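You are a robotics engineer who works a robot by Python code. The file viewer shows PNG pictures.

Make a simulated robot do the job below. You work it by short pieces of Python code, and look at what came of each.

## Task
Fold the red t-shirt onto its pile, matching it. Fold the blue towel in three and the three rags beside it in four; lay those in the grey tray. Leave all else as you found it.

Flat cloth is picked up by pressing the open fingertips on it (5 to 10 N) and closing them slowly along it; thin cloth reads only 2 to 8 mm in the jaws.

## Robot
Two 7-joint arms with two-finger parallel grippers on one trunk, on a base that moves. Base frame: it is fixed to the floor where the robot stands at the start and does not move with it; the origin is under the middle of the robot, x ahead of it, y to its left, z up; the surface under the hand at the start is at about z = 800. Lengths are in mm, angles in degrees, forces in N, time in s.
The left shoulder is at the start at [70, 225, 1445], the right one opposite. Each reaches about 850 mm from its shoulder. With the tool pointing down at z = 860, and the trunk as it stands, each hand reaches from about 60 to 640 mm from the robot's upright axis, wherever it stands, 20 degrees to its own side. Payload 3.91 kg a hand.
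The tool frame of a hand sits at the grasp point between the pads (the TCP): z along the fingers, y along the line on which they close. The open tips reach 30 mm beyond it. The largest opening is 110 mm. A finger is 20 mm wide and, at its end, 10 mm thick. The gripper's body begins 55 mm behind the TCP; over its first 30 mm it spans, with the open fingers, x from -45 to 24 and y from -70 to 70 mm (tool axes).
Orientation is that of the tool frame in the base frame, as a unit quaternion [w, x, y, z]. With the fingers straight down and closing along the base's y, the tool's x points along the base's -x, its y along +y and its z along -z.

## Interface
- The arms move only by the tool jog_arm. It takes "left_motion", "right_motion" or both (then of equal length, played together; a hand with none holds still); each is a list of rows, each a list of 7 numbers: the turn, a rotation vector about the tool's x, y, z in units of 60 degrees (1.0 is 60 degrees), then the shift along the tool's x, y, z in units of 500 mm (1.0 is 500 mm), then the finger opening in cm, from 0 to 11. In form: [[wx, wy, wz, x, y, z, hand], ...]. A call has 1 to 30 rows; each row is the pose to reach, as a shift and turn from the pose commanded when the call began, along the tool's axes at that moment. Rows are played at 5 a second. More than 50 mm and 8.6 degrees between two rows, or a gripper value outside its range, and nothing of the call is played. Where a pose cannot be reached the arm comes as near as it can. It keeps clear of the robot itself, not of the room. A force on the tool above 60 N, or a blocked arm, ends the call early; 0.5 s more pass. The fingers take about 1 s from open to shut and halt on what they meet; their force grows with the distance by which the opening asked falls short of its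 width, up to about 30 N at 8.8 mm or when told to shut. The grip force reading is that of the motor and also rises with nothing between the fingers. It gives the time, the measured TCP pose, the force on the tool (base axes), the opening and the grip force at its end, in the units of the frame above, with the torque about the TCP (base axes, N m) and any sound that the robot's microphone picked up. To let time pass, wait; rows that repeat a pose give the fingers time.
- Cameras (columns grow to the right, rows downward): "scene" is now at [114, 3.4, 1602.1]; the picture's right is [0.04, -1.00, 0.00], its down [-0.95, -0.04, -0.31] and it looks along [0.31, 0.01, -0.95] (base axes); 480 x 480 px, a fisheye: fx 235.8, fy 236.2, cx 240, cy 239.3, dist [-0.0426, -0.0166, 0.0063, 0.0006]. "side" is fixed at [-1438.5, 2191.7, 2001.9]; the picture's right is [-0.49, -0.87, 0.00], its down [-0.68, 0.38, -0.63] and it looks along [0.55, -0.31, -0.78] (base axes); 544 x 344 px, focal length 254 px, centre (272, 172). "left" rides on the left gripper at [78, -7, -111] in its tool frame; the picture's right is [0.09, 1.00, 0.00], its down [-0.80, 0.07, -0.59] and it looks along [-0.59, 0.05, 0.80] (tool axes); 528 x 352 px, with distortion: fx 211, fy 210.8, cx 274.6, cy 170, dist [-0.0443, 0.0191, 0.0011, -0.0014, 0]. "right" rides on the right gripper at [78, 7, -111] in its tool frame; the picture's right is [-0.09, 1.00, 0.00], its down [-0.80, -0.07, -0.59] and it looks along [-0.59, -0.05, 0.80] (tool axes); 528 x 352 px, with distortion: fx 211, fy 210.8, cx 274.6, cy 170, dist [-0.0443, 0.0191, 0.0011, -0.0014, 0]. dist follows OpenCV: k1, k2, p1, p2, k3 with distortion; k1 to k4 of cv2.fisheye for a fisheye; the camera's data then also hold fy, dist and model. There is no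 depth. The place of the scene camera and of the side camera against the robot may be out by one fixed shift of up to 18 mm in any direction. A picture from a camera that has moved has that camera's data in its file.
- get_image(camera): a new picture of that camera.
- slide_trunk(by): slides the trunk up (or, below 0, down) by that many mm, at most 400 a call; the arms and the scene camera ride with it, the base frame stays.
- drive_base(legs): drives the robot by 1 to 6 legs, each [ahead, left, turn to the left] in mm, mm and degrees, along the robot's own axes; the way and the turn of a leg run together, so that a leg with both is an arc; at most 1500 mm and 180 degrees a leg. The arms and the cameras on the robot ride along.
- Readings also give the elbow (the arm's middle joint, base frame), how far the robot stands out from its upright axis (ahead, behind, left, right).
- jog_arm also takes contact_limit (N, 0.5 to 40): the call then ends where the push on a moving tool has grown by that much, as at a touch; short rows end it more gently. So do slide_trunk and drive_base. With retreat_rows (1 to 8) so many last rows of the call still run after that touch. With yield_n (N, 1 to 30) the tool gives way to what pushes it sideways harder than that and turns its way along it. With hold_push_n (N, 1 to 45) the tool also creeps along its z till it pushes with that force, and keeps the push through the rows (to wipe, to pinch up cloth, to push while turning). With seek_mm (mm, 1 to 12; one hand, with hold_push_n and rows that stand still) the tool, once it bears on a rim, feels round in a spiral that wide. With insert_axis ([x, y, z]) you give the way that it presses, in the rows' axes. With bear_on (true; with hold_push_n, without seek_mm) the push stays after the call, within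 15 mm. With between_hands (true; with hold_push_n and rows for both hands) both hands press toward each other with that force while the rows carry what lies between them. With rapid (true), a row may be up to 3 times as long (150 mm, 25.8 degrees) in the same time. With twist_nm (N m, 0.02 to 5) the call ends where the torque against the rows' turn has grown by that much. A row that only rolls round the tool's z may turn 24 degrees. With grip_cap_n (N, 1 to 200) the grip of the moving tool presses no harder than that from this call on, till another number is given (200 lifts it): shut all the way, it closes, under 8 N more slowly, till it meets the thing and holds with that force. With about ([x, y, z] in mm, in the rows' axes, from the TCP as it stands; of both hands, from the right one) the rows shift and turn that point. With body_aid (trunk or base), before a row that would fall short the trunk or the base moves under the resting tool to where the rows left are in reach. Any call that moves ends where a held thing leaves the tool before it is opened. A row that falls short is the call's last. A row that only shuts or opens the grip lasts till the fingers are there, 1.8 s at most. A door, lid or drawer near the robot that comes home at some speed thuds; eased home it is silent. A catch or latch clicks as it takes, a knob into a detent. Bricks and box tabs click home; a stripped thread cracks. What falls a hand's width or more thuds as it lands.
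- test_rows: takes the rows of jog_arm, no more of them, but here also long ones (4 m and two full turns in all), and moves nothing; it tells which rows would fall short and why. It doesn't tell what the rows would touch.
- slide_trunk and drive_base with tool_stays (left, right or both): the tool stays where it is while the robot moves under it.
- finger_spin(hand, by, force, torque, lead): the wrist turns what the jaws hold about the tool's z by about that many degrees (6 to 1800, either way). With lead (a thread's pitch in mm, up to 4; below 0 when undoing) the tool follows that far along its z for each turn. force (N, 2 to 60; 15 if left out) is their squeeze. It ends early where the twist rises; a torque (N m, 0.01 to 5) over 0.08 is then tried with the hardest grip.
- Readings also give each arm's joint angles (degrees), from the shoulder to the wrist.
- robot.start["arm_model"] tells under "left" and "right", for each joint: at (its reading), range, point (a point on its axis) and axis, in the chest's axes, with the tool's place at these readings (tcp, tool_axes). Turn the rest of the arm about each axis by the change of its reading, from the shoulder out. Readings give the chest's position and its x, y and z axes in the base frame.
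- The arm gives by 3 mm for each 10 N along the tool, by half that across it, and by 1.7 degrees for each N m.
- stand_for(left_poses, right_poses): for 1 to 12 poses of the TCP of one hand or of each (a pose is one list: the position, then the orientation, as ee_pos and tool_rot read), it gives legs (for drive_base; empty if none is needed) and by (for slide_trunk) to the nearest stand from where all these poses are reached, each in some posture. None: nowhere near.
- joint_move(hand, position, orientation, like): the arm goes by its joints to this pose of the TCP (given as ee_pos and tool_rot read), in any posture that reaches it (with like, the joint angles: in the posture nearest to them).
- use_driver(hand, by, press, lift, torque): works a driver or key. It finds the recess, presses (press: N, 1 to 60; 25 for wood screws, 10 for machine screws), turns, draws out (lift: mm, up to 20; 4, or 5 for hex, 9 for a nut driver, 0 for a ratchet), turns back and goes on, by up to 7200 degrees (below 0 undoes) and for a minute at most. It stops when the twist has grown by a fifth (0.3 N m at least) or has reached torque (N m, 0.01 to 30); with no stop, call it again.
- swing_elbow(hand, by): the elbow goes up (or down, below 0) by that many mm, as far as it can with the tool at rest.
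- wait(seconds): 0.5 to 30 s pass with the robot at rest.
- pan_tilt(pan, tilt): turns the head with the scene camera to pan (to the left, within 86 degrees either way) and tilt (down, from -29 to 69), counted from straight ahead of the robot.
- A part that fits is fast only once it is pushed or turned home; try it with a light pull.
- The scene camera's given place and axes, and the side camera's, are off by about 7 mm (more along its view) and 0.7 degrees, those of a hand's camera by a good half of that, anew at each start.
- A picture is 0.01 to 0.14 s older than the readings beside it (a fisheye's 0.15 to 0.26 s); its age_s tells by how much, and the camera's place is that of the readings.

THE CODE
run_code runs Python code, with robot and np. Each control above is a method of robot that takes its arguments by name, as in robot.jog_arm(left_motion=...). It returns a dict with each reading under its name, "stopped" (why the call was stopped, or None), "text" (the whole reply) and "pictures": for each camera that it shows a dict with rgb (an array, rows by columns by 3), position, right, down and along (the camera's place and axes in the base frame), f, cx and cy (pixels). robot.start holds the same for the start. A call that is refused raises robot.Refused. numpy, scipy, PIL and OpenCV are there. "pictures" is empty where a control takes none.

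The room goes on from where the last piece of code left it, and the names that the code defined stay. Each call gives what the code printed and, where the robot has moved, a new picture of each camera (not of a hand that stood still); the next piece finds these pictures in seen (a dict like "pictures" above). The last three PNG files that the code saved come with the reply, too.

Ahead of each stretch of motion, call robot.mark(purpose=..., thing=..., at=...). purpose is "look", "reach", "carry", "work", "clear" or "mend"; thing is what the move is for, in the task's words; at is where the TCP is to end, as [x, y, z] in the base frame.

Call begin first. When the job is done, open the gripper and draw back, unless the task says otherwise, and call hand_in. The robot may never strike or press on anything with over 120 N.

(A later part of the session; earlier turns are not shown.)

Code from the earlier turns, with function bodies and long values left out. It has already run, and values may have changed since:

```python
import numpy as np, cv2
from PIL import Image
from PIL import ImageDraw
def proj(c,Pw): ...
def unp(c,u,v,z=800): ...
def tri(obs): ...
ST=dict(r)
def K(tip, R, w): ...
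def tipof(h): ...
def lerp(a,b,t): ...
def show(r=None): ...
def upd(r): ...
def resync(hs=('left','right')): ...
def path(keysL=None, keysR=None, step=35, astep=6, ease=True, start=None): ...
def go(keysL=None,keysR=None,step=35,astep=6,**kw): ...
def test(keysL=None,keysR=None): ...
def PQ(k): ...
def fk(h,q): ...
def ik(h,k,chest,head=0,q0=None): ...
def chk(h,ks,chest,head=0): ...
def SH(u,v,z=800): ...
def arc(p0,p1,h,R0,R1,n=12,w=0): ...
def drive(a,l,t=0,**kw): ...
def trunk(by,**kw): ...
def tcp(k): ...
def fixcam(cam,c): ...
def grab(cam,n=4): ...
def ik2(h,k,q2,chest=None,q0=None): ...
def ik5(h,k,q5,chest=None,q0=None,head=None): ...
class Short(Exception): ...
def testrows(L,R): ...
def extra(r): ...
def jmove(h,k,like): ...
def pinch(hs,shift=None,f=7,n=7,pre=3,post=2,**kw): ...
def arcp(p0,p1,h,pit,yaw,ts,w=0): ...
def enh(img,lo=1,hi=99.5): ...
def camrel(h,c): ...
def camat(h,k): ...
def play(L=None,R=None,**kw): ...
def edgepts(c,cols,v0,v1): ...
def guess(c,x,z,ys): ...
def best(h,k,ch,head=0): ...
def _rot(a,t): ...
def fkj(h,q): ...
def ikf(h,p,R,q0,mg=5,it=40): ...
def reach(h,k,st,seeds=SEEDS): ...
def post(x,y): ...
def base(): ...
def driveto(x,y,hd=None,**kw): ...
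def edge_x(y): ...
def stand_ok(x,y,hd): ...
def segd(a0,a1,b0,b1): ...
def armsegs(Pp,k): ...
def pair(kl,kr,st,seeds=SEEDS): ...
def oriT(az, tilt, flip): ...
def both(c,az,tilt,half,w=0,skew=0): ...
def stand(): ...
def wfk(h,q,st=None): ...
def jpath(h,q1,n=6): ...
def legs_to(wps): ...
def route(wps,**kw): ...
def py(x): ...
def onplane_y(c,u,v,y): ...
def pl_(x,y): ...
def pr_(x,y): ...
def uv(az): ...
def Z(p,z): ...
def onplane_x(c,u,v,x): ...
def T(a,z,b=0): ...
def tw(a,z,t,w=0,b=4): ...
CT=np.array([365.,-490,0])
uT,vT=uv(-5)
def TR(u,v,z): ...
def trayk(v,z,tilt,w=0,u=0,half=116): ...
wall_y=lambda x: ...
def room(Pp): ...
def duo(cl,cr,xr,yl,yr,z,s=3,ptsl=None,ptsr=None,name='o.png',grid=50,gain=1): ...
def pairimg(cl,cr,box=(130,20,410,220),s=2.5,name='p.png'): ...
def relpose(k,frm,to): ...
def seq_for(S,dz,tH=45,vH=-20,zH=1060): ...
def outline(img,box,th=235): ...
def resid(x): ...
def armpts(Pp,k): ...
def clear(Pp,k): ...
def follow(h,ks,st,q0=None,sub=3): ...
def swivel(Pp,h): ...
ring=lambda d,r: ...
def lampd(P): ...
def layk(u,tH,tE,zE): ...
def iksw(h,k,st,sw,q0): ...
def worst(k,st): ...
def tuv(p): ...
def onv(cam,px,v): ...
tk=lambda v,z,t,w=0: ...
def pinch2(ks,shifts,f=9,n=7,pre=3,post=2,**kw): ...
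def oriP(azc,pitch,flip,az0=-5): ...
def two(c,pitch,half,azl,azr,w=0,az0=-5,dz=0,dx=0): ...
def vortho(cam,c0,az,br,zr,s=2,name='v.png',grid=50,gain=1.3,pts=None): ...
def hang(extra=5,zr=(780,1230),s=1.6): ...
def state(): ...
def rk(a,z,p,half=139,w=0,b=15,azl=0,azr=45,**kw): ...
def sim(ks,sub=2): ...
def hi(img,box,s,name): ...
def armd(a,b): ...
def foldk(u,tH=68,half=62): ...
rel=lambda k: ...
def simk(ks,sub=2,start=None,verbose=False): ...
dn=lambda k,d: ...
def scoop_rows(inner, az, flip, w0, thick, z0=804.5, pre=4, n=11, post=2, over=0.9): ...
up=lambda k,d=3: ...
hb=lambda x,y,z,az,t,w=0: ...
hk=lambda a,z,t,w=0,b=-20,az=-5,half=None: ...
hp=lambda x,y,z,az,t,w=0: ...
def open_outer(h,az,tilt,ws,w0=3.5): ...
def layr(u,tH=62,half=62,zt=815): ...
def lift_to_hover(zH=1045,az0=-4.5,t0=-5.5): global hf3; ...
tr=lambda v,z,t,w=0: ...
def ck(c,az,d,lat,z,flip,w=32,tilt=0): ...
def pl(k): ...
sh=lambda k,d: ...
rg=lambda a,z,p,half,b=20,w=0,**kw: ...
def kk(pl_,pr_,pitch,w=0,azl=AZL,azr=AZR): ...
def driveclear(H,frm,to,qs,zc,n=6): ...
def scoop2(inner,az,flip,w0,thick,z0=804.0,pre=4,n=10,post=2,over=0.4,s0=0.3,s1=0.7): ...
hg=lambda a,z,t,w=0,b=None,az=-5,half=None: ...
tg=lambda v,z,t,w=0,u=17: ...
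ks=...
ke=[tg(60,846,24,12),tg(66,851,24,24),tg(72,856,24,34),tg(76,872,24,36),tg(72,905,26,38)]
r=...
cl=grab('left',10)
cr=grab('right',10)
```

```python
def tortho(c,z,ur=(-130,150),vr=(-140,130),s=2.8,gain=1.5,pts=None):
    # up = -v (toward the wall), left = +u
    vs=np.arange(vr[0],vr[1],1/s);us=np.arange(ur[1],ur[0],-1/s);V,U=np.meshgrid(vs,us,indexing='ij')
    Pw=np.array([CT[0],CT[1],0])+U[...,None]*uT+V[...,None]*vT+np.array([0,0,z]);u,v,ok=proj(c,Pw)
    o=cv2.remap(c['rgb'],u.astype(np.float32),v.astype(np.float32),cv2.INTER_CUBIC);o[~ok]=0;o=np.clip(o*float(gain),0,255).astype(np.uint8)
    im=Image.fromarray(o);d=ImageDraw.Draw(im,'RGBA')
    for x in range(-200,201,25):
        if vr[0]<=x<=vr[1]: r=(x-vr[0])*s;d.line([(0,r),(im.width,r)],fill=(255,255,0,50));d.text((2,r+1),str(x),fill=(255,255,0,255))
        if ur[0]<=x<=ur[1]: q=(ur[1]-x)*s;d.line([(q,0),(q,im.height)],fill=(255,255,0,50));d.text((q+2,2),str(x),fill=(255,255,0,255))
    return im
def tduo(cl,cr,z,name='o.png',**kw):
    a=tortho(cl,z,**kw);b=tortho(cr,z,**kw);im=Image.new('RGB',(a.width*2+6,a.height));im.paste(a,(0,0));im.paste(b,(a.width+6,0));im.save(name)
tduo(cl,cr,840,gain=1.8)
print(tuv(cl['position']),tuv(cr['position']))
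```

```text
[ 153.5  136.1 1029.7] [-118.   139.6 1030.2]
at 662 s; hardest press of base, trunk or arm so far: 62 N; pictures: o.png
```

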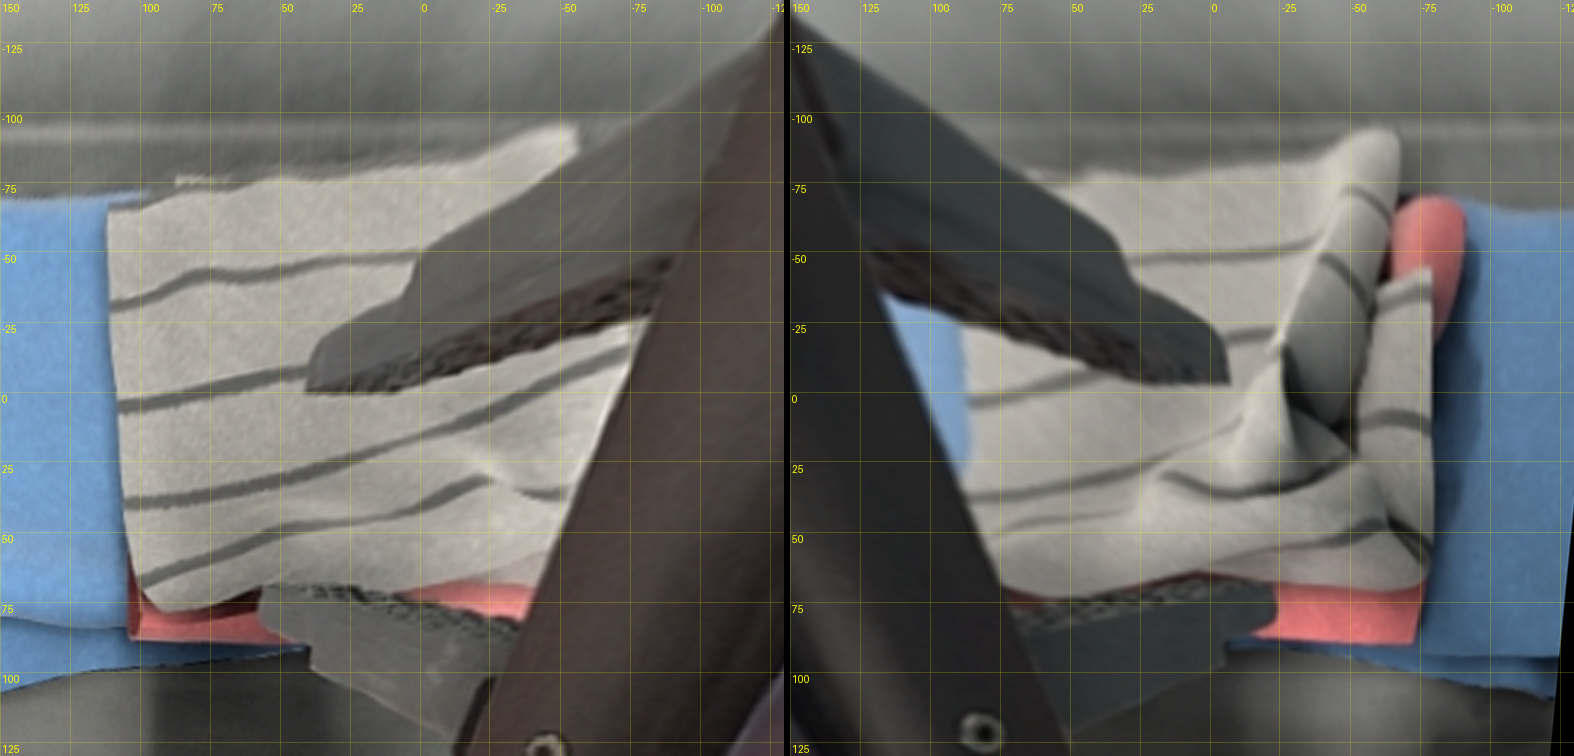

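```python
rt=lambda u,v,z,t,w=0,az=-95:K(TR(u,v,z),oriT(az,t,1),w)
lt=lambda u,v,z,t,w=0,az=-95:K(TR(u,v,z),oriT(az,t,-1),w)
for t in (20,26,32):
    ks=[(lt(130,105,940,28,36),rt(2,20,885,t,8)),(lt(150,125,955,28,36),rt(2,6,850,t,8)),(lt(150,125,955,28,36),rt(-30,6,846,t,8)),(lt(150,125,955,28,36),rt(-66,6,843,t,8)),(lt(150,125,955,28,36),rt(-72,20,900,t,8))]
    simk(ks)
```

```text
right hand would fall short: row 1, 2, 3 (row 1: the arm would meet the robot's body; short by 20.0 mm and 2.0 degrees; another posture of the arm reaches the last pose; with body_aid the robot looks for a place from which the rows are in reach)
left err 0.3 clear [271. 201. 112.] q4 65 end [ 40.  39. -37.  75. -63. -31. -27.] [ 528.   49. 1190.]
right err 27.3 clear [ 70. 124. 279.] q4 22 end [ 36.  -8. -39.  55.  12. -79. -36.] [   6. -186. 1133.]
arms 114
right hand would fall short: row 1, 2, 3 (row 1: the arm would meet the robot's body; short by 15.0 mm and 0.0 degrees; another posture of the arm reaches the last pose; with body_aid the robot looks for a place from which the rows are in reach)
left err 0.3 clear [271. 201. 112.] q4 65 end [ 40.  39. -37.  75. -63. -31. -27.] [ 528.   49. 1190.]
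right err 22.7 clear [ 70. 135. 281.] q4 22 end [ 35.  -6. -47.  57.  15. -78. -33.] [  -6. -189. 1129.]
arms 114
right hand would fall short: row 1, 2, 3 (row 1: the arm would meet the robot's body; short by 10.0 mm and 1.0 degrees; another posture of the arm reaches the last pose; with body_aid the robot looks for a place from which the rows are in reach)
left err 0.3 clear [271. 201. 112.] q4 65 end [ 40.  39. -37.  75. -63. -31. -27.] [ 528.   49. 1190.]
right err 19.9 clear [ 70. 145. 281.] q4 22 end [ 36.  -3. -55.  59.  20. -76. -31.] [ -14. -194. 1128.]
arms 114
at 662 s; hardest press of base, trunk or arm so far: 62 N; pictures: scene, side
```

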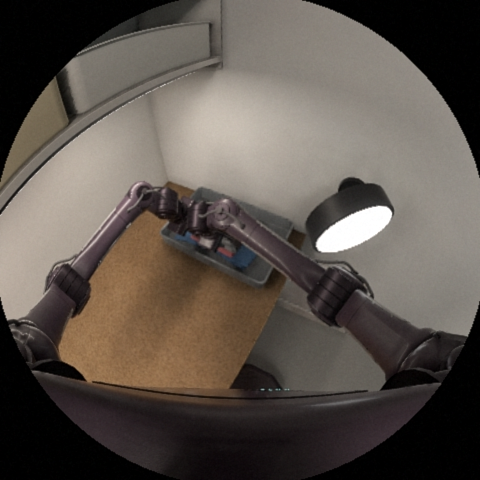

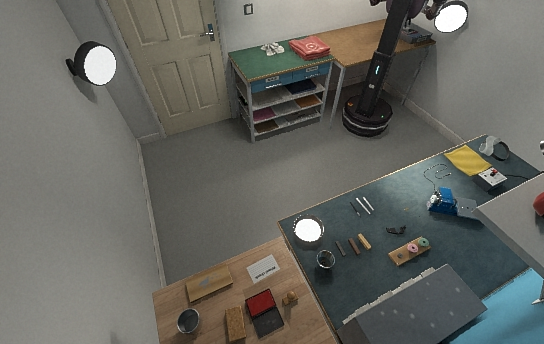

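```python
for az,t in ((-75,32),(-65,35)):
    ks=[(lt(135,105,945,28,36),rt(-10,25,895,t,8,az)),(lt(160,125,960,28,36),rt(3,6,849,t,0,az)),(lt(160,125,960,28,36),rt(-30,6,845,t,0,az)),(lt(160,125,960,28,36),rt(-66,6,842,t,0,az)),(lt(160,125,960,28,36),rt(-72,20,900,t,0,az))]
    simk(ks)
```

```text
every row is in reach
left err 0.3 clear [271. 201. 111.] q4 65 end [ 41.  39. -36.  74. -63. -30. -28.] [ 530.   47. 1194.]
right err 0.5 clear [ 14. 142. 281.] q4 22 end [ 44.   9. -62.  67. -31. -64.   5.] [ -64. -246. 1154.]
arms 114
every row is in reach
left err 0.3 clear [271. 201. 111.] q4 65 end [ 41.  39. -36.  74. -63. -30. -28.] [ 530.   47. 1194.]
right err 0.3 clear [ -1. 141. 281.] q4 32 end [ 51.  16. -75.  70. -35. -53.  12.] [ -84. -276. 1183.]
arms 114
at 662 s; hardest press of base, trunk or arm so far: 62 N; pictures: scene, side
```

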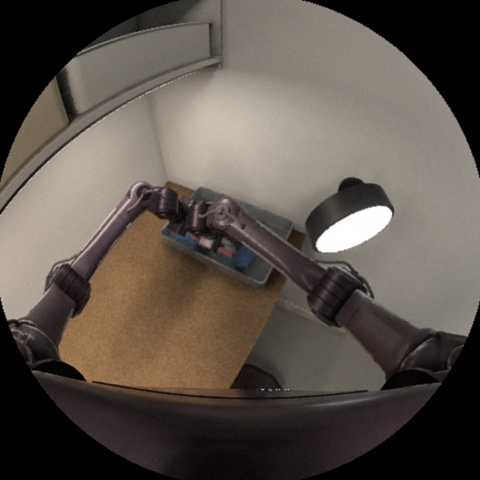

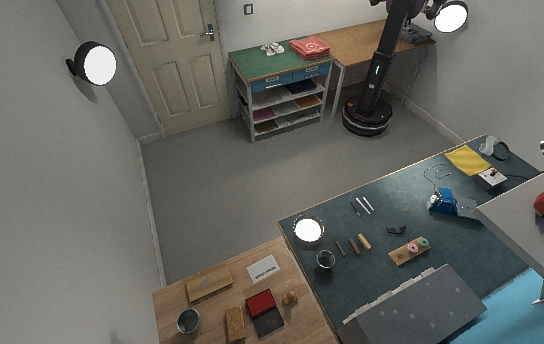

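```python
LP=lt(160,125,960,28,36)
ks=[(lt(135,105,945,28,36),rt(-14,28,895,30,8,-84)),(LP,rt(0,8,849,32,0,-78)),(LP,rt(-30,6,845,28,0,-86)),(LP,rt(-66,6,842,24,0,-96)),(LP,rt(-64,25,900,24,0,-96))]
simk(ks,verbose=True)
```

```text
every row is in reach
left err 0.3 clear [271. 201. 111.] q4 65 end [ 41.  39. -36.  74. -63. -30. -28.] [ 530.   47. 1194.]
     [ 43.  26. -44.  65. -54. -37. -29.] [ 483.   -2. 1171.] [271. 201. 130.]
     [ 42.  35. -38.  71. -60. -33. -28.] [ 517.   32. 1186.] [334. 238. 117.]
     [ 41.  39. -36.  74. -63. -30. -28.] [ 530.   47. 1194.] [363. 258. 111.]
     [ 41.  39. -36.  74. -63. -30. -28.] [ 530.   47. 1194.] [363. 258. 111.]
     [ 41.  39. -36.  74. -63. -30. -28.] [ 530.   47. 1194.] [363. 258. 111.]
     [ 41.  39. -36.  74. -63. -30. -28.] [ 530.   47. 1194.] [363. 258. 111.]
right err 0.5 clear [ 42. 132. 281.] q4 22 end [ 44.  -3. -49.  52. -31. -76.  12.] [  -3. -226. 1159.]
     [ 45.  -6. -55.  54. -36. -78.  23.] [  10. -219. 1161.] [ 70. 201. 281.]
     [ 52.  -7. -65.  42. -32. -63.  15.] [  27. -236. 1190.] [ 65. 163. 296.]
     [ 52. -15. -66.  22. -16. -48.  -3.] [  61. -212. 1196.] [ 85. 145. 338.]
     [ 51. -12. -61.  27. -19. -55.   1.] [  45. -220. 1188.] [ 68. 138. 343.]
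     [ 48.  -8. -55.  33. -23. -62.   8.] [  22. -225. 1174.] [ 46. 132. 346.]
     [ 44.  -3. -49.  52. -31. -76.  12.] [  -3. -226. 1159.] [ 43. 151. 292.]
arms 114
at 662 s; hardest press of base, trunk or arm so far: 62 N; pictures: scene, side
```

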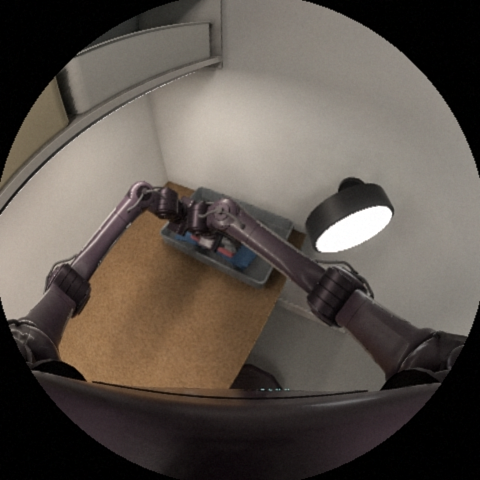

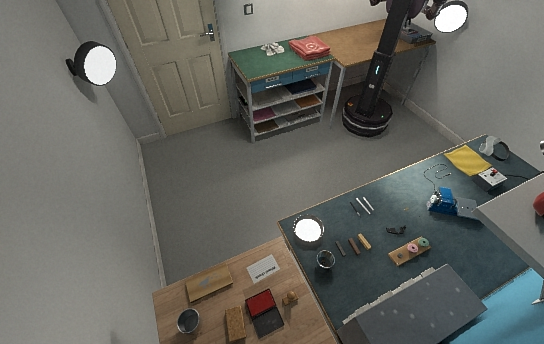

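```python
robot.mark(purpose='mend',thing='grey rag',at=[float(x) for x in ks[3][1][0]])
ks[-1]=(LP,rt(-56,40,905,24,20,-96));ks.insert(4,(LP,rt(-66,10,872,24,0,-96)))
r=go([k[0] for k in ks],[k[1] for k in ks],step=14,astep=4);print(r['stopped'],tuv(tipof('right')),ST['right_ft_force']);state()
cl=grab('left',10);cr=grab('right',10);tduo(cl,cr,840,gain=1.8);hi(cr['rgb'],(140,40,380,200),5,'b.png')
```

```text
None [-56.2  39.8 905.6] [1.2, 1.0, 0.2]
left clear [362. 259. 110.]
right clear [ 49. 166. 280.]
at 667 s; hardest press of base, trunk or arm so far: 62 N; pictures: scene, right, left, side, o.png, b.png
```

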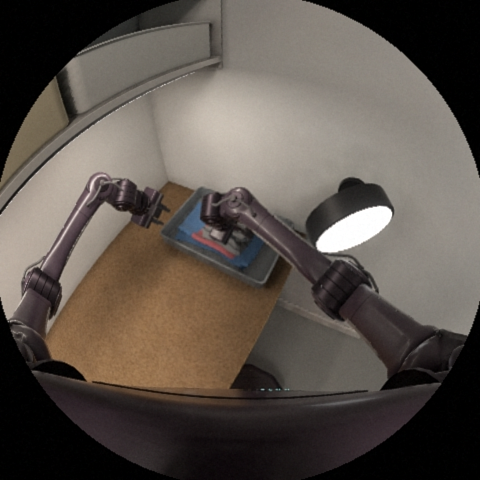

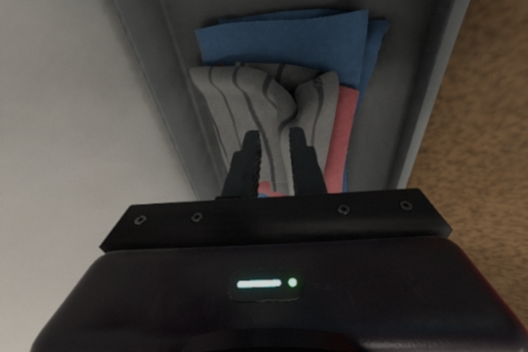

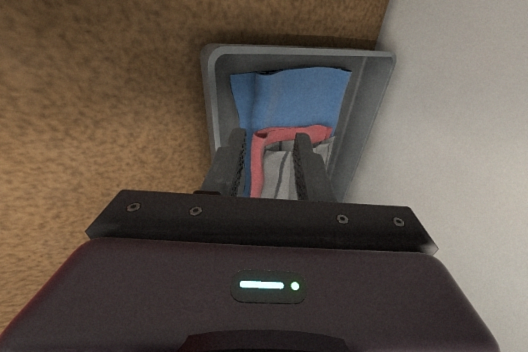

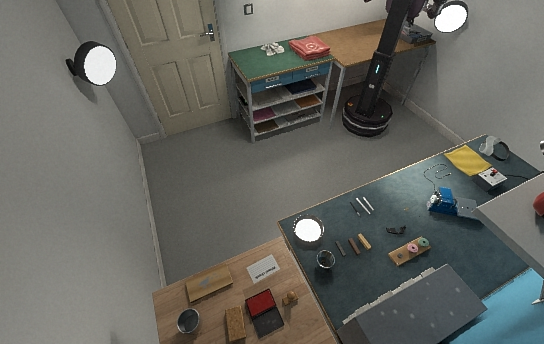

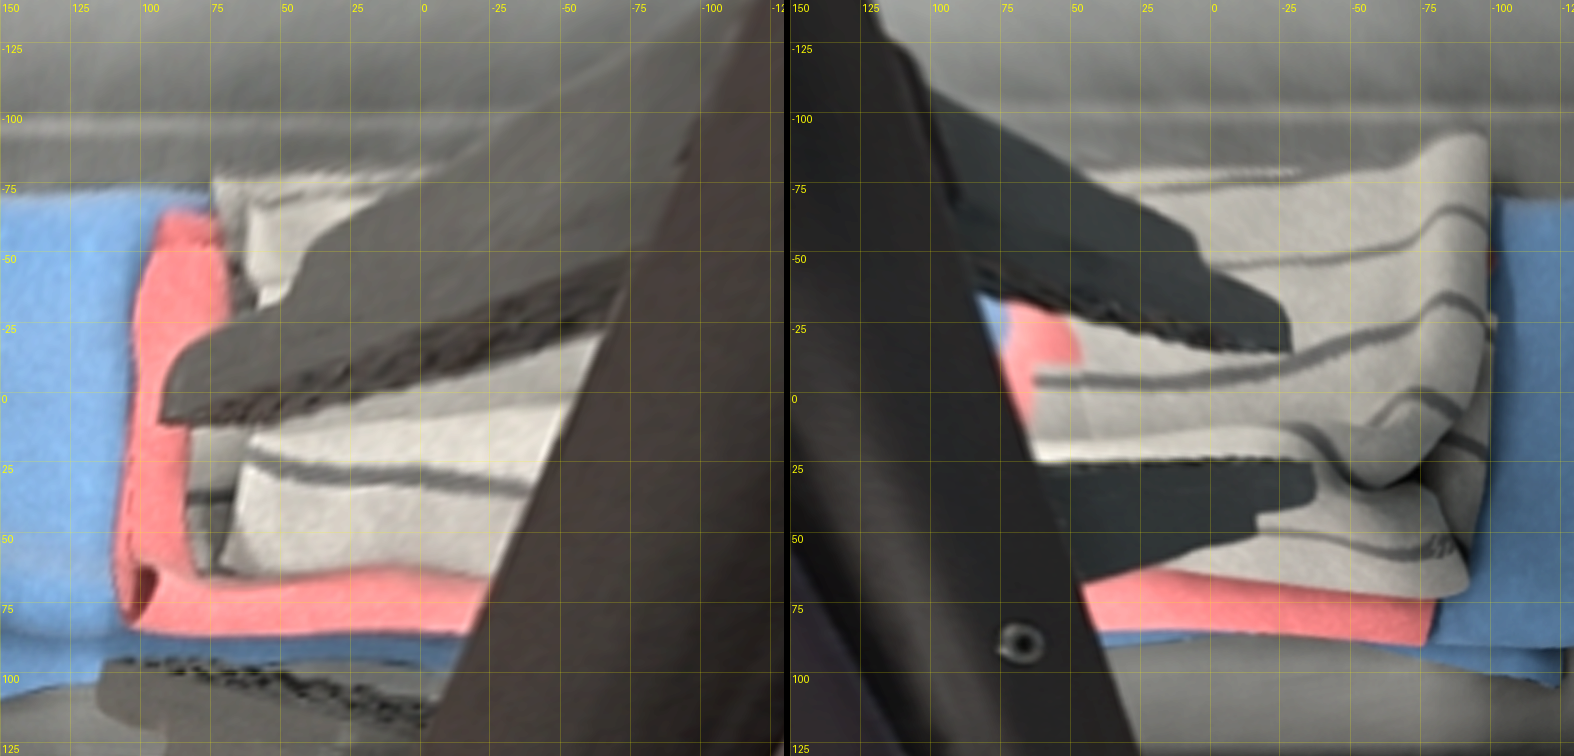

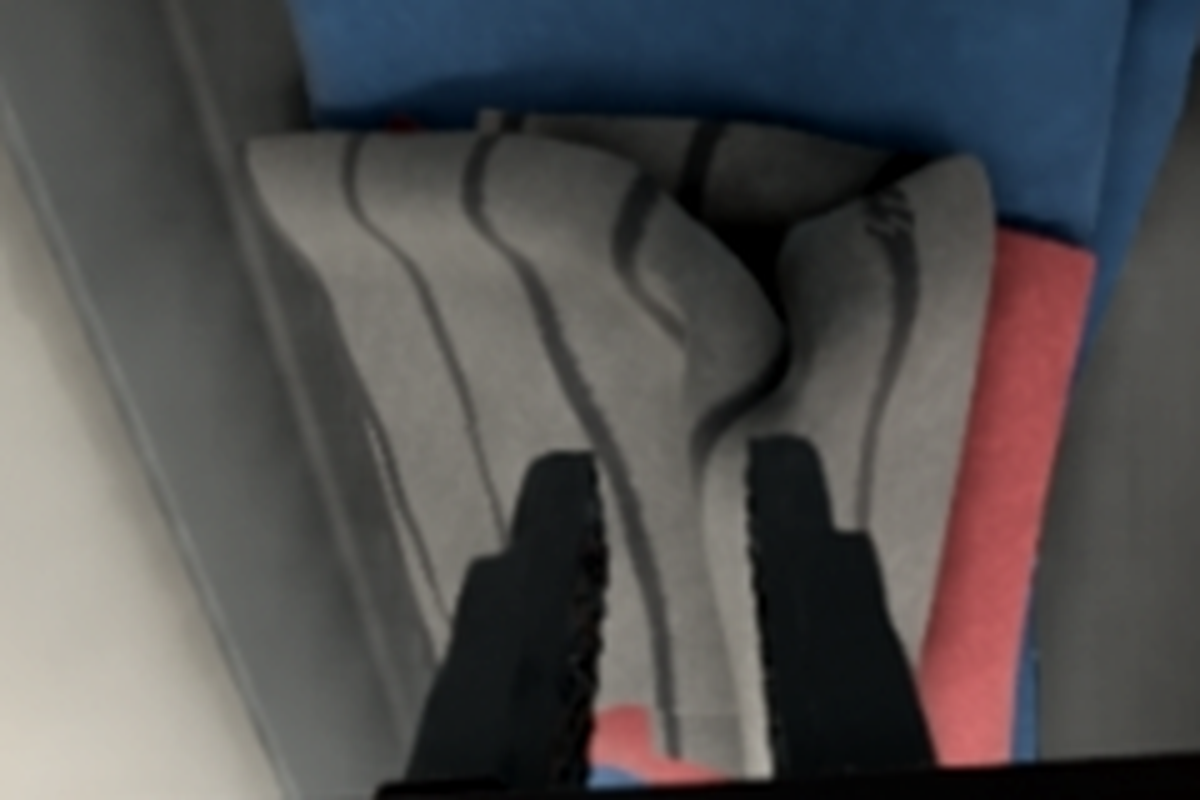

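```python
robot.mark(purpose='clear',thing='grey rag',at=[330,-340,990])
ks=[(lt(150,150,965,28,34),rt(-35,150,965,28,34,-97))];simk(ks,sub=4)
r=go([k[0] for k in ks],[k[1] for k in ks]);print(r['stopped'],tuv(tipof('right')));state()
cl=grab('left',10);cr=grab('right',10);cs=grab('scene',8);tduo(cl,cr,840,gain=1.8);tortho(cs,840,gain=1.8).save('c.png')
print(tuv(cl['position']),tuv(cr['position']),tuv(cs['position']))
```

```text
every row is in reach
left err 0.1 clear [362. 258. 109.] q4 73 end [ 37.  43. -35.  82. -65. -30. -23.] [ 538.   72. 1193.]
right err 0.1 clear [ 49. 166. 226.] q4 50 end [ 37. -10. -51.  69. -44. -97.  32.] [  17. -184. 1138.]
arms 181
None [-34.6 149.9 965.2]
left clear [361. 284. 108.]
right clear [118. 283. 223.]
[ 228.9  218.9 1087.6] [-109.6  224.8 1087.5] [-285.7  451.7 1542. ]
at 670 s; hardest press of base, trunk or arm so far: 62 N; pictures: scene, right, left, side, o.png, c.png
```

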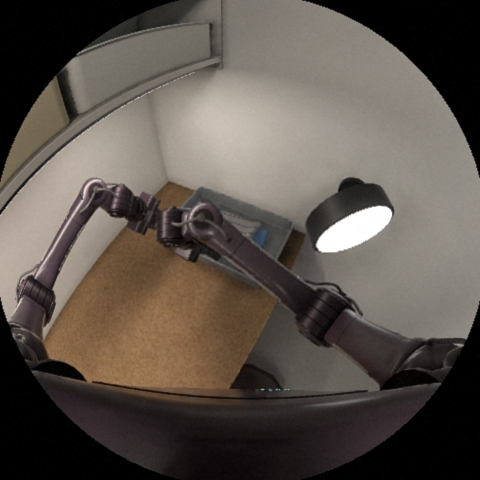

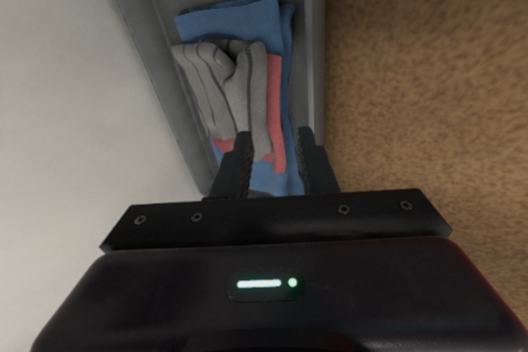

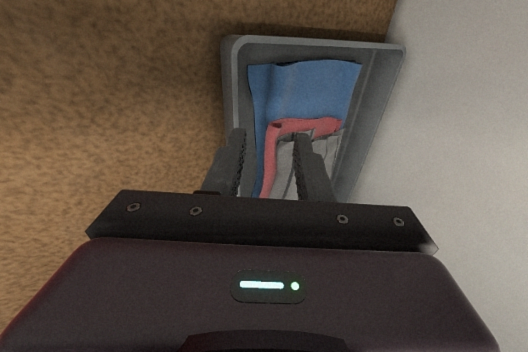

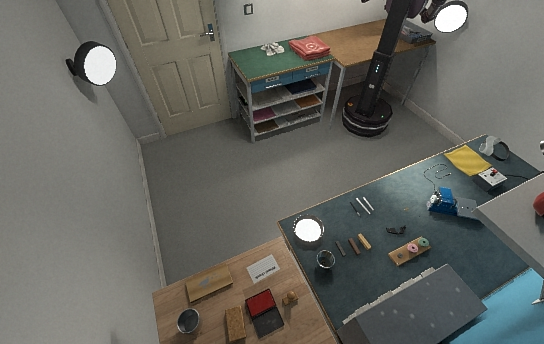

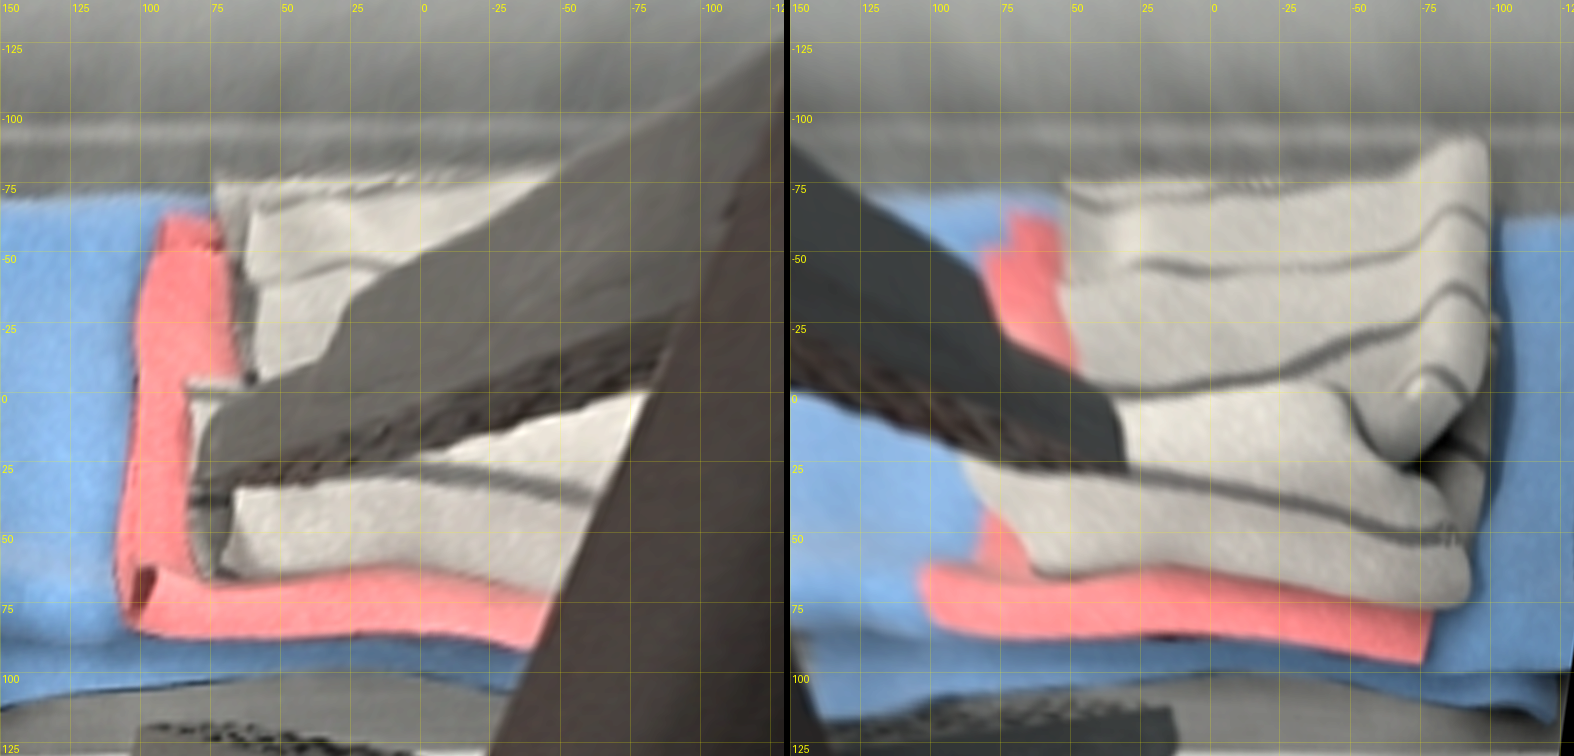

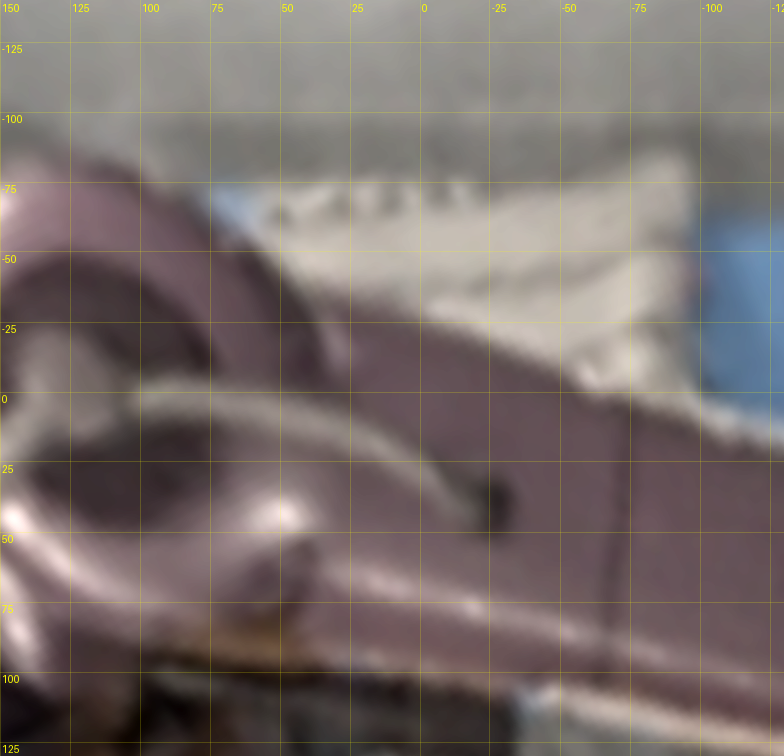

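```python
hf3=57.5
tg=lambda v,z,t,w=0,u=-11:trayk(v,z,t,w,u=u,half=hf3)
kA=[tg(70,925,22,56),tg(48,880,17,56),tg(45,849,16,56)]
kB=[tg(36,872,22),tg(14,905,33),tg(-20,945,46,u=-4),tg(-62,975,56,u=4),tg(-98,985,60,u=10)]
kC=[tg(-96,960,60,u=10),tg(-62,948,58,u=10),tg(-26,928,54,u=10),tg(6,900,48,u=10),tg(30,870,43,u=10),tg(48,848,40,u=10)]
simk(kA+kB+kC,verbose=True)
```

```text
every row is in reach
left err 0.5 clear [233.  78. 109.] q4 33 end [ 37.  26. -53.  61. -27. -22. -40.] [ 476.   20. 1151.]
     [ 37.  43. -35.  81. -65. -30. -23.] [ 538.   73. 1193.] [362. 283. 109.]
     [ 46.  22. -45.  65. -62. -42. -21.] [ 475.  -23. 1180.] [239. 192. 129.]
     [ 52.  13. -49.  44. -57. -39. -30.] [ 440.  -67. 1194.] [240. 161. 135.]
     [ 53.   9. -51.  33. -52. -36. -36.] [ 422.  -80. 1196.] [247. 156. 140.]
     [ 50.  14. -50.  46. -50. -35. -32.] [ 444.  -56. 1185.] [243. 158. 136.]
     [ 46.  20. -50.  58. -42. -32. -33.] [ 464.  -29. 1175.] [237. 155. 134.]
     [ 44.  23. -51.  63. -30. -26. -37.] [ 473.  -15. 1171.] [238. 140. 133.]
     [ 46.  20. -51.  58. -21. -18. -42.] [ 463.  -28. 1173.] [242. 110. 135.]
     [ 50.  14. -52.  46. -18. -11. -45.] [ 443.  -58. 1185.] [233.  78. 137.]
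     [ 50.  12. -53.  42. -16.  -8. -46.] [ 434.  -61. 1182.] [239.  80. 141.]
     [ 45.  18. -52.  53. -17. -12. -44.] [ 454.  -29. 1167.] [254. 112. 139.]
     [ 41.  23. -52.  60. -19. -16. -43.] [ 469.   -2. 1159.] [257. 144. 138.]
     [ 39.  25. -52.  63. -23. -20. -41.] [ 476.   11. 1156.] [264. 169. 137.]
     [ 38.  26. -53.  62. -26. -21. -40.] [ 476.   15. 1153.] [274. 186. 138.]
     [ 37.  26. -53.  61. -27. -22. -40.] [ 476.   20. 1151.] [282. 200. 139.]
right err 0.4 clear [ 38.  78. 226.] q4 36 end [ 48.  -7. -80.  43. -18. -68.  27.] [  20. -220. 1168.]
     [ 37. -10. -51.  70. -43. -97.  31.] [  16. -183. 1137.] [118. 283. 226.]
     [ 40.  -3. -44.  62. -46. -84.  24.] [ -10. -212. 1144.] [ 56. 192. 270.]
     [ 44.  -5. -45.  47. -42. -73.  19.] [   4. -223. 1161.] [ 40. 161. 305.]
     [ 46.  -6. -48.  39. -37. -67.  16.] [  13. -224. 1167.] [ 41. 156. 332.]
     [ 45.  -3. -52.  47. -37. -70.  19.] [-1.000e+00 -2.280e+02  1.163e+03] [ 40. 158. 318.]
     [ 47.   1. -62.  55. -31. -73.  22.] [ -17. -242. 1168.] [ 38. 155. 305.]
     [ 54.   3. -75.  57. -24. -75.  25.] [ -16. -262. 1191.] [ 38. 140. 295.]
     [ 60.   1. -85.  52. -18. -73.  26.] [  -2. -273. 1217.] [ 42. 110. 291.]
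     [ 63.  -2. -89.  42. -14. -68.  25.] [  17. -270. 1230.] [ 48.  78. 291.]
     [ 61.  -5. -92.  36. -12. -65.  25.] [  29. -258. 1222.] [ 54.  80. 315.]
     [ 59.  -3. -91.  43. -13. -69.  27.] [  18. -259. 1213.] [ 52. 112. 320.]
     [ 56.  -3. -88.  47. -15. -72.  27.] [  12. -253. 1200.] [ 56. 144. 326.]
     [ 53.  -3. -84.  48. -17. -72.  27.] [  11. -243. 1186.] [ 63. 169. 336.]
     [ 50.  -5. -81.  46. -18. -70.  27.] [  15. -230. 1175.] [ 72. 186. 349.]
     [ 48.  -7. -80.  43. -18. -68.  27.] [  20. -220. 1168.] [ 81. 200. 361.]
arms 114
at 670 s; hardest press of base, trunk or arm so far: 62 N; pictures: scene, side
```

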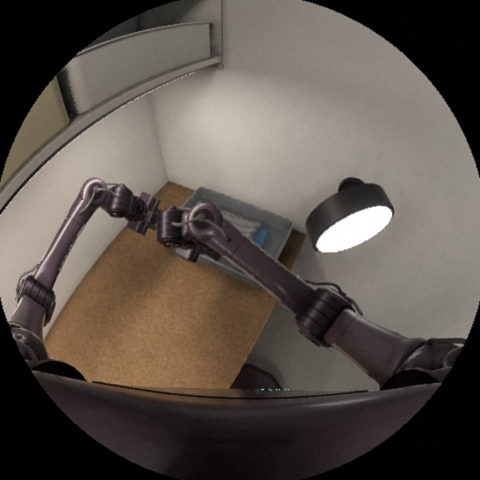

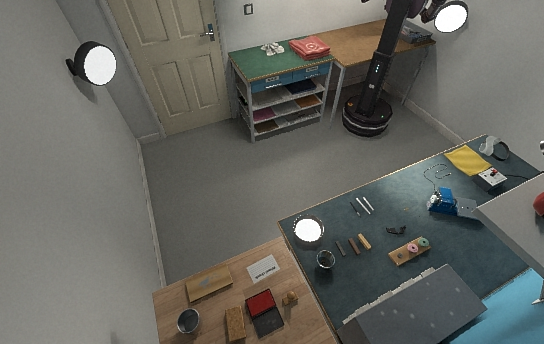

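```python
robot.mark(purpose='mend',thing='grey rag',at=[float(x) for x in kA[-1][0][0]])
ks=[tg(75,930,22,56),tg(48,890,17,56)]
r=go([k[0] for k in ks],[k[1] for k in ks],step=25);print(r['stopped'],tuv(tipof('left')),tuv(tipof('right')));state()
cl=grab('left',10);cr=grab('right',10);tduo(cl,cr,850,gain=1.8);pairimg(cl,cr,box=(150,50,400,200),s=3)
print(tuv(cl['position']),tuv(cr['position']))
```

```text
None [ 45.5  47.4 890.1] [-68.   48.1 890. ]
left clear [236. 162. 134.]
right clear [ 39. 162. 293.]
[ 124.4   91.6 1023.3] [-145.2   96.6 1023.8]
at 673 s; hardest press of base, trunk or arm so far: 62 N; pictures: scene, right, left, side, o.png, p.png
```

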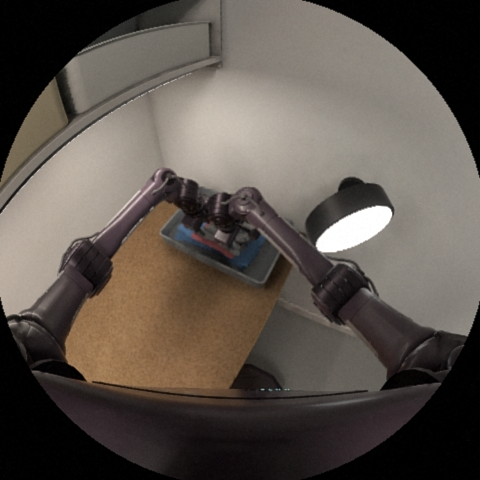

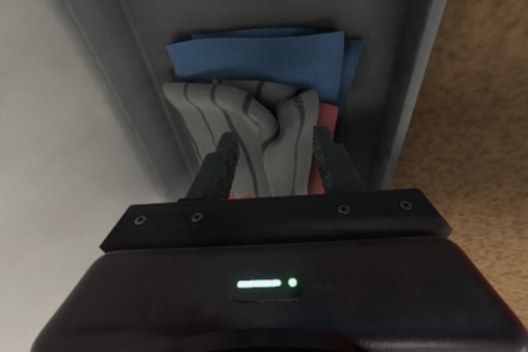

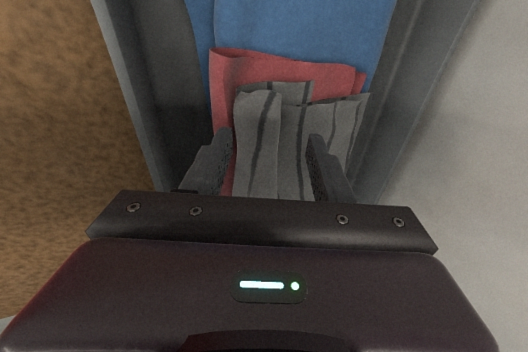

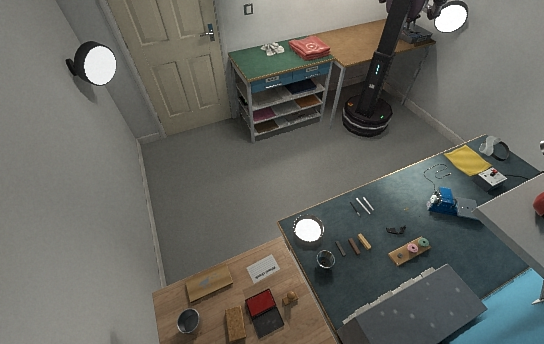

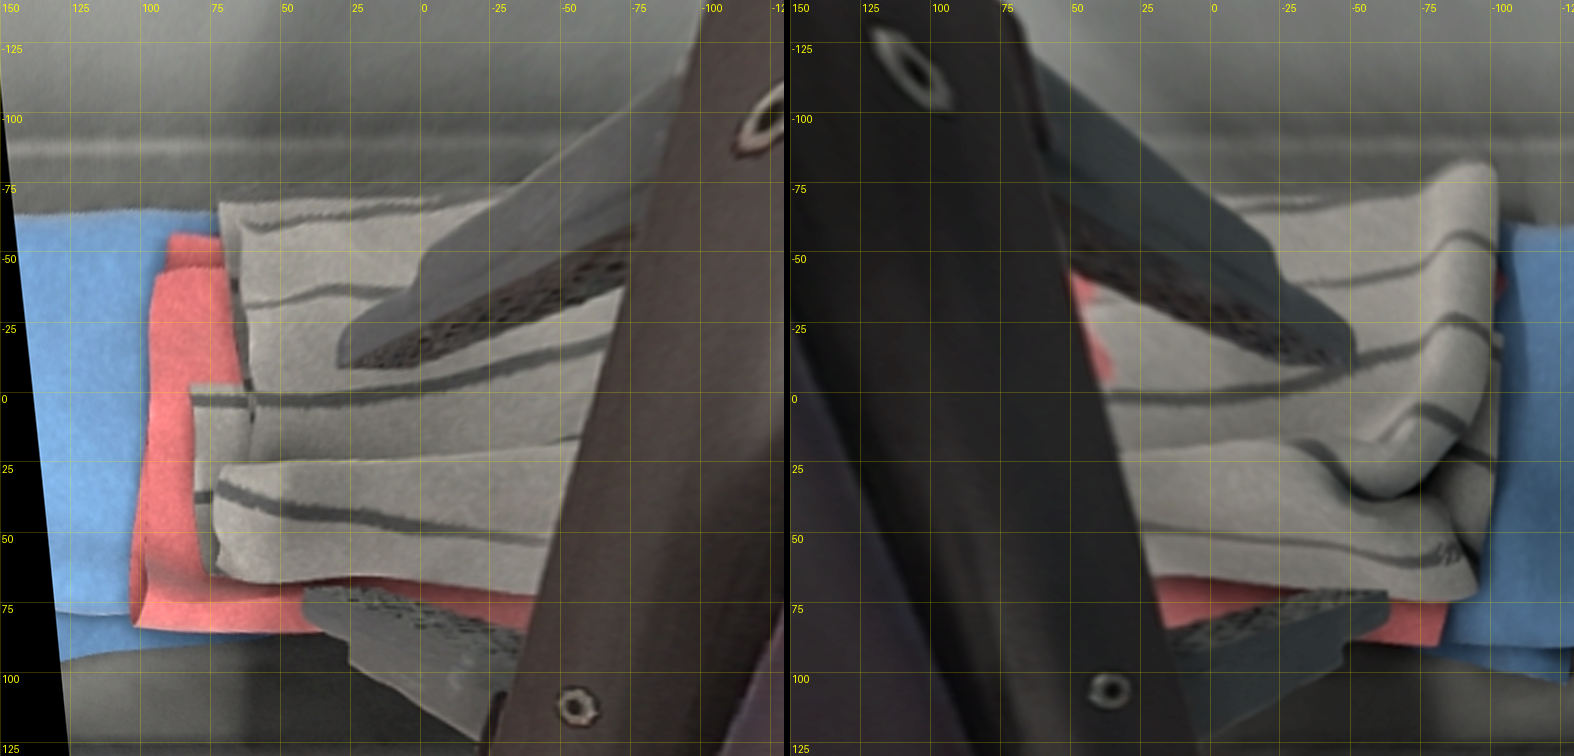

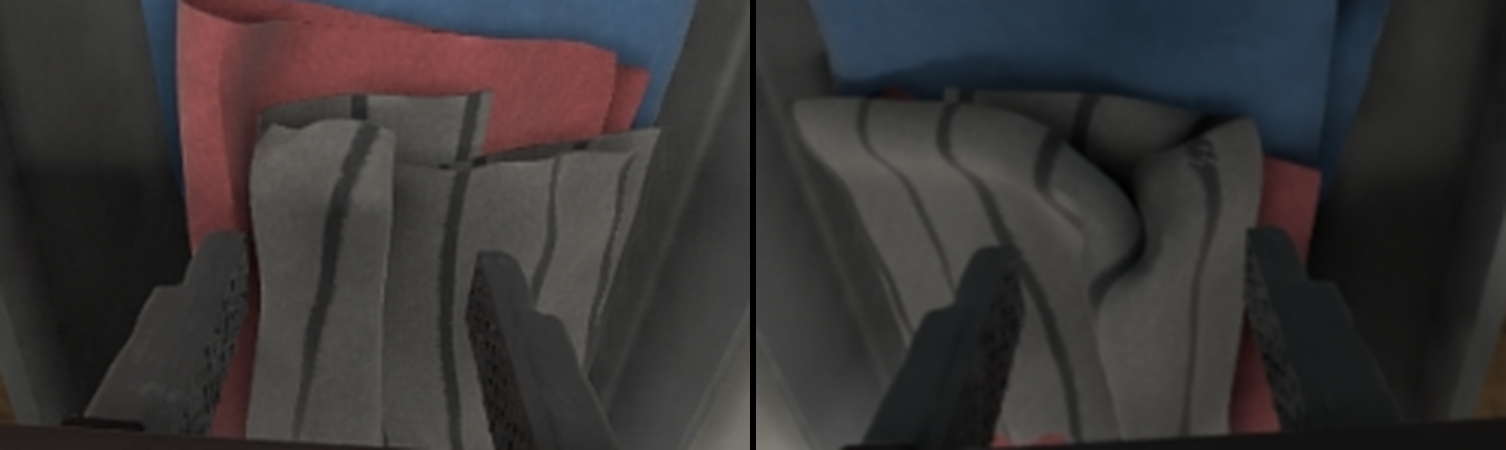

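```python
l1=lt(46,46,847,16,56);r1=rt(-67,54,844,16,48)
simk([(l1,r1)])
r=go([l1],[r1],step=14);print(r['stopped'],tuv(tipof('left')),tuv(tipof('right')),ST['left_ft_force'],ST['right_ft_force'])
cl=grab('left',6);cr=grab('right',6);pairimg(cl,cr,box=(150,50,400,200),s=3)
```

```text
every row is in reach
left err 0.1 clear [237. 157. 134.] q4 34 end [ 53.   9. -51.  35. -52. -36. -35.] [ 424.  -79. 1194.]
right err 0.1 clear [ 39. 161. 296.] q4 39 end [ 46.  -6. -50.  40. -39. -66.  18.] [  13. -223. 1165.]
arms 113
None [ 46.6  46.3 846.8] [-66.8  53.6 844.1] [-0.4, 0.0, -0.7] [2.3, 1.7, 0.0]
at 675 s; hardest press of base, trunk or arm so far: 62 N; pictures: scene, right, left, side, p.png
```

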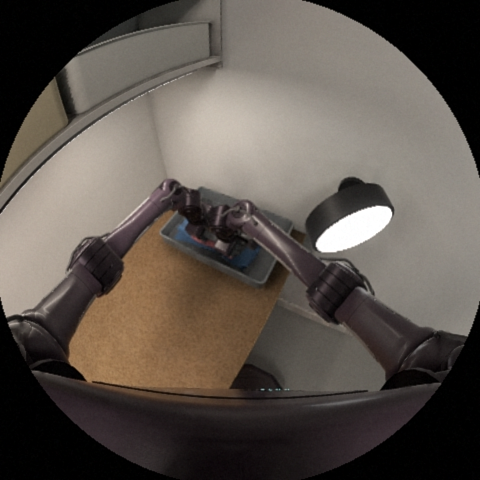

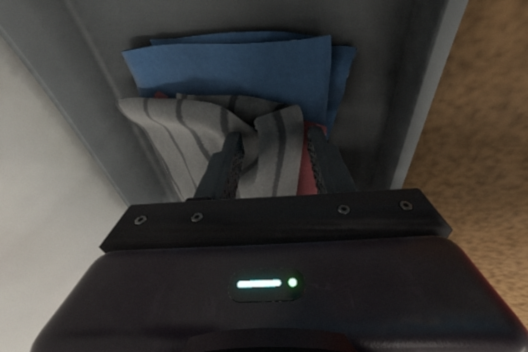

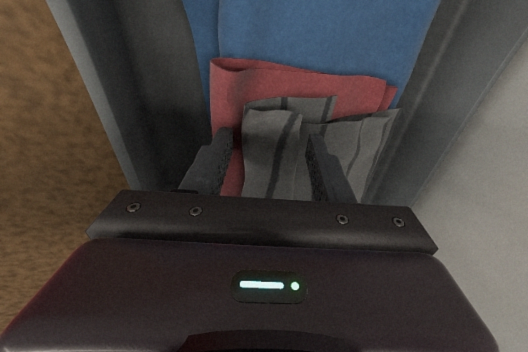

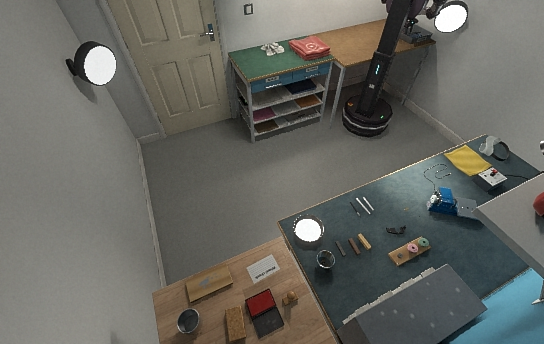

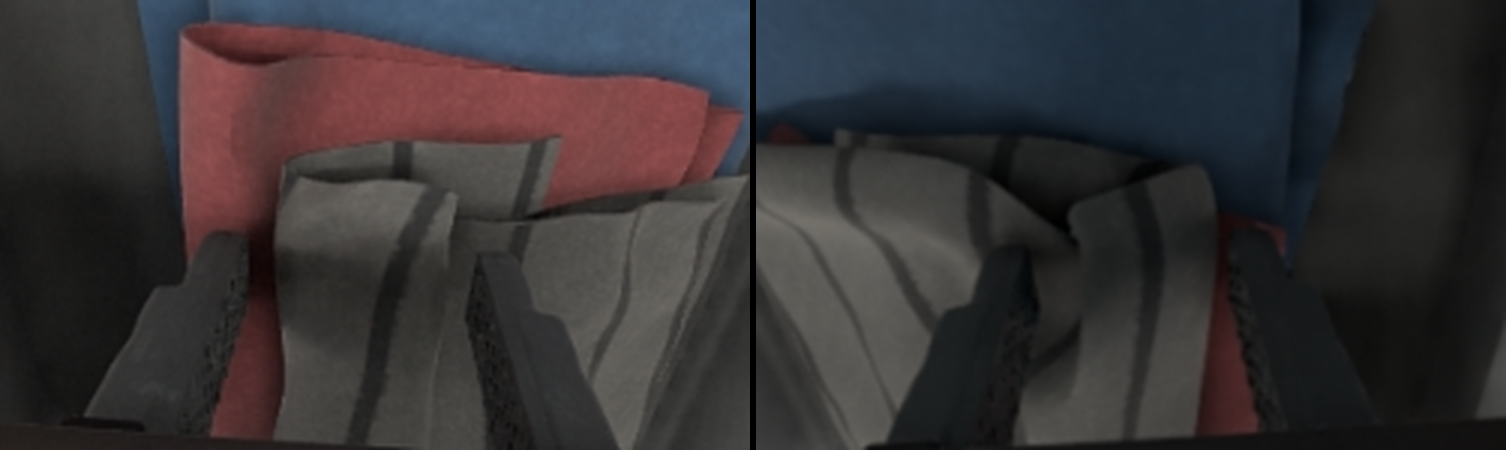

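```python
L=[(l1[0],l1[1],56*(1-t)) for t in np.linspace(0,1,8)[1:]]+[(l1[0],l1[1],0)]*2;R=[(r1[0],r1[1],48*(1-t)) for t in np.linspace(0,1,8)[1:]]+[(r1[0],r1[1],0)]*2
r=play(L,R,grip_cap_n=25);print(r['stopped'],ST['left_width'],ST['right_width'])
hf3=57.0
kB=[tg(44,875,22),tg(34,910,33)]
r=go([k[0] for k in kB],[k[1] for k in kB],step=14,astep=4);print(r['stopped'],ST['left_width'],ST['right_width']);state()
cl=grab('left',6);cr=grab('right',6);pairimg(cl,cr,box=(130,40,420,200),s=2.6)
```

```text
None 10.5 10.0
None 10.5 10.0
left clear [237. 176. 133.]
right clear [ 44. 176. 298.]
at 681 s; hardest press of base, trunk or arm so far: 62 N; pictures: scene, right, left, side, p.png
```

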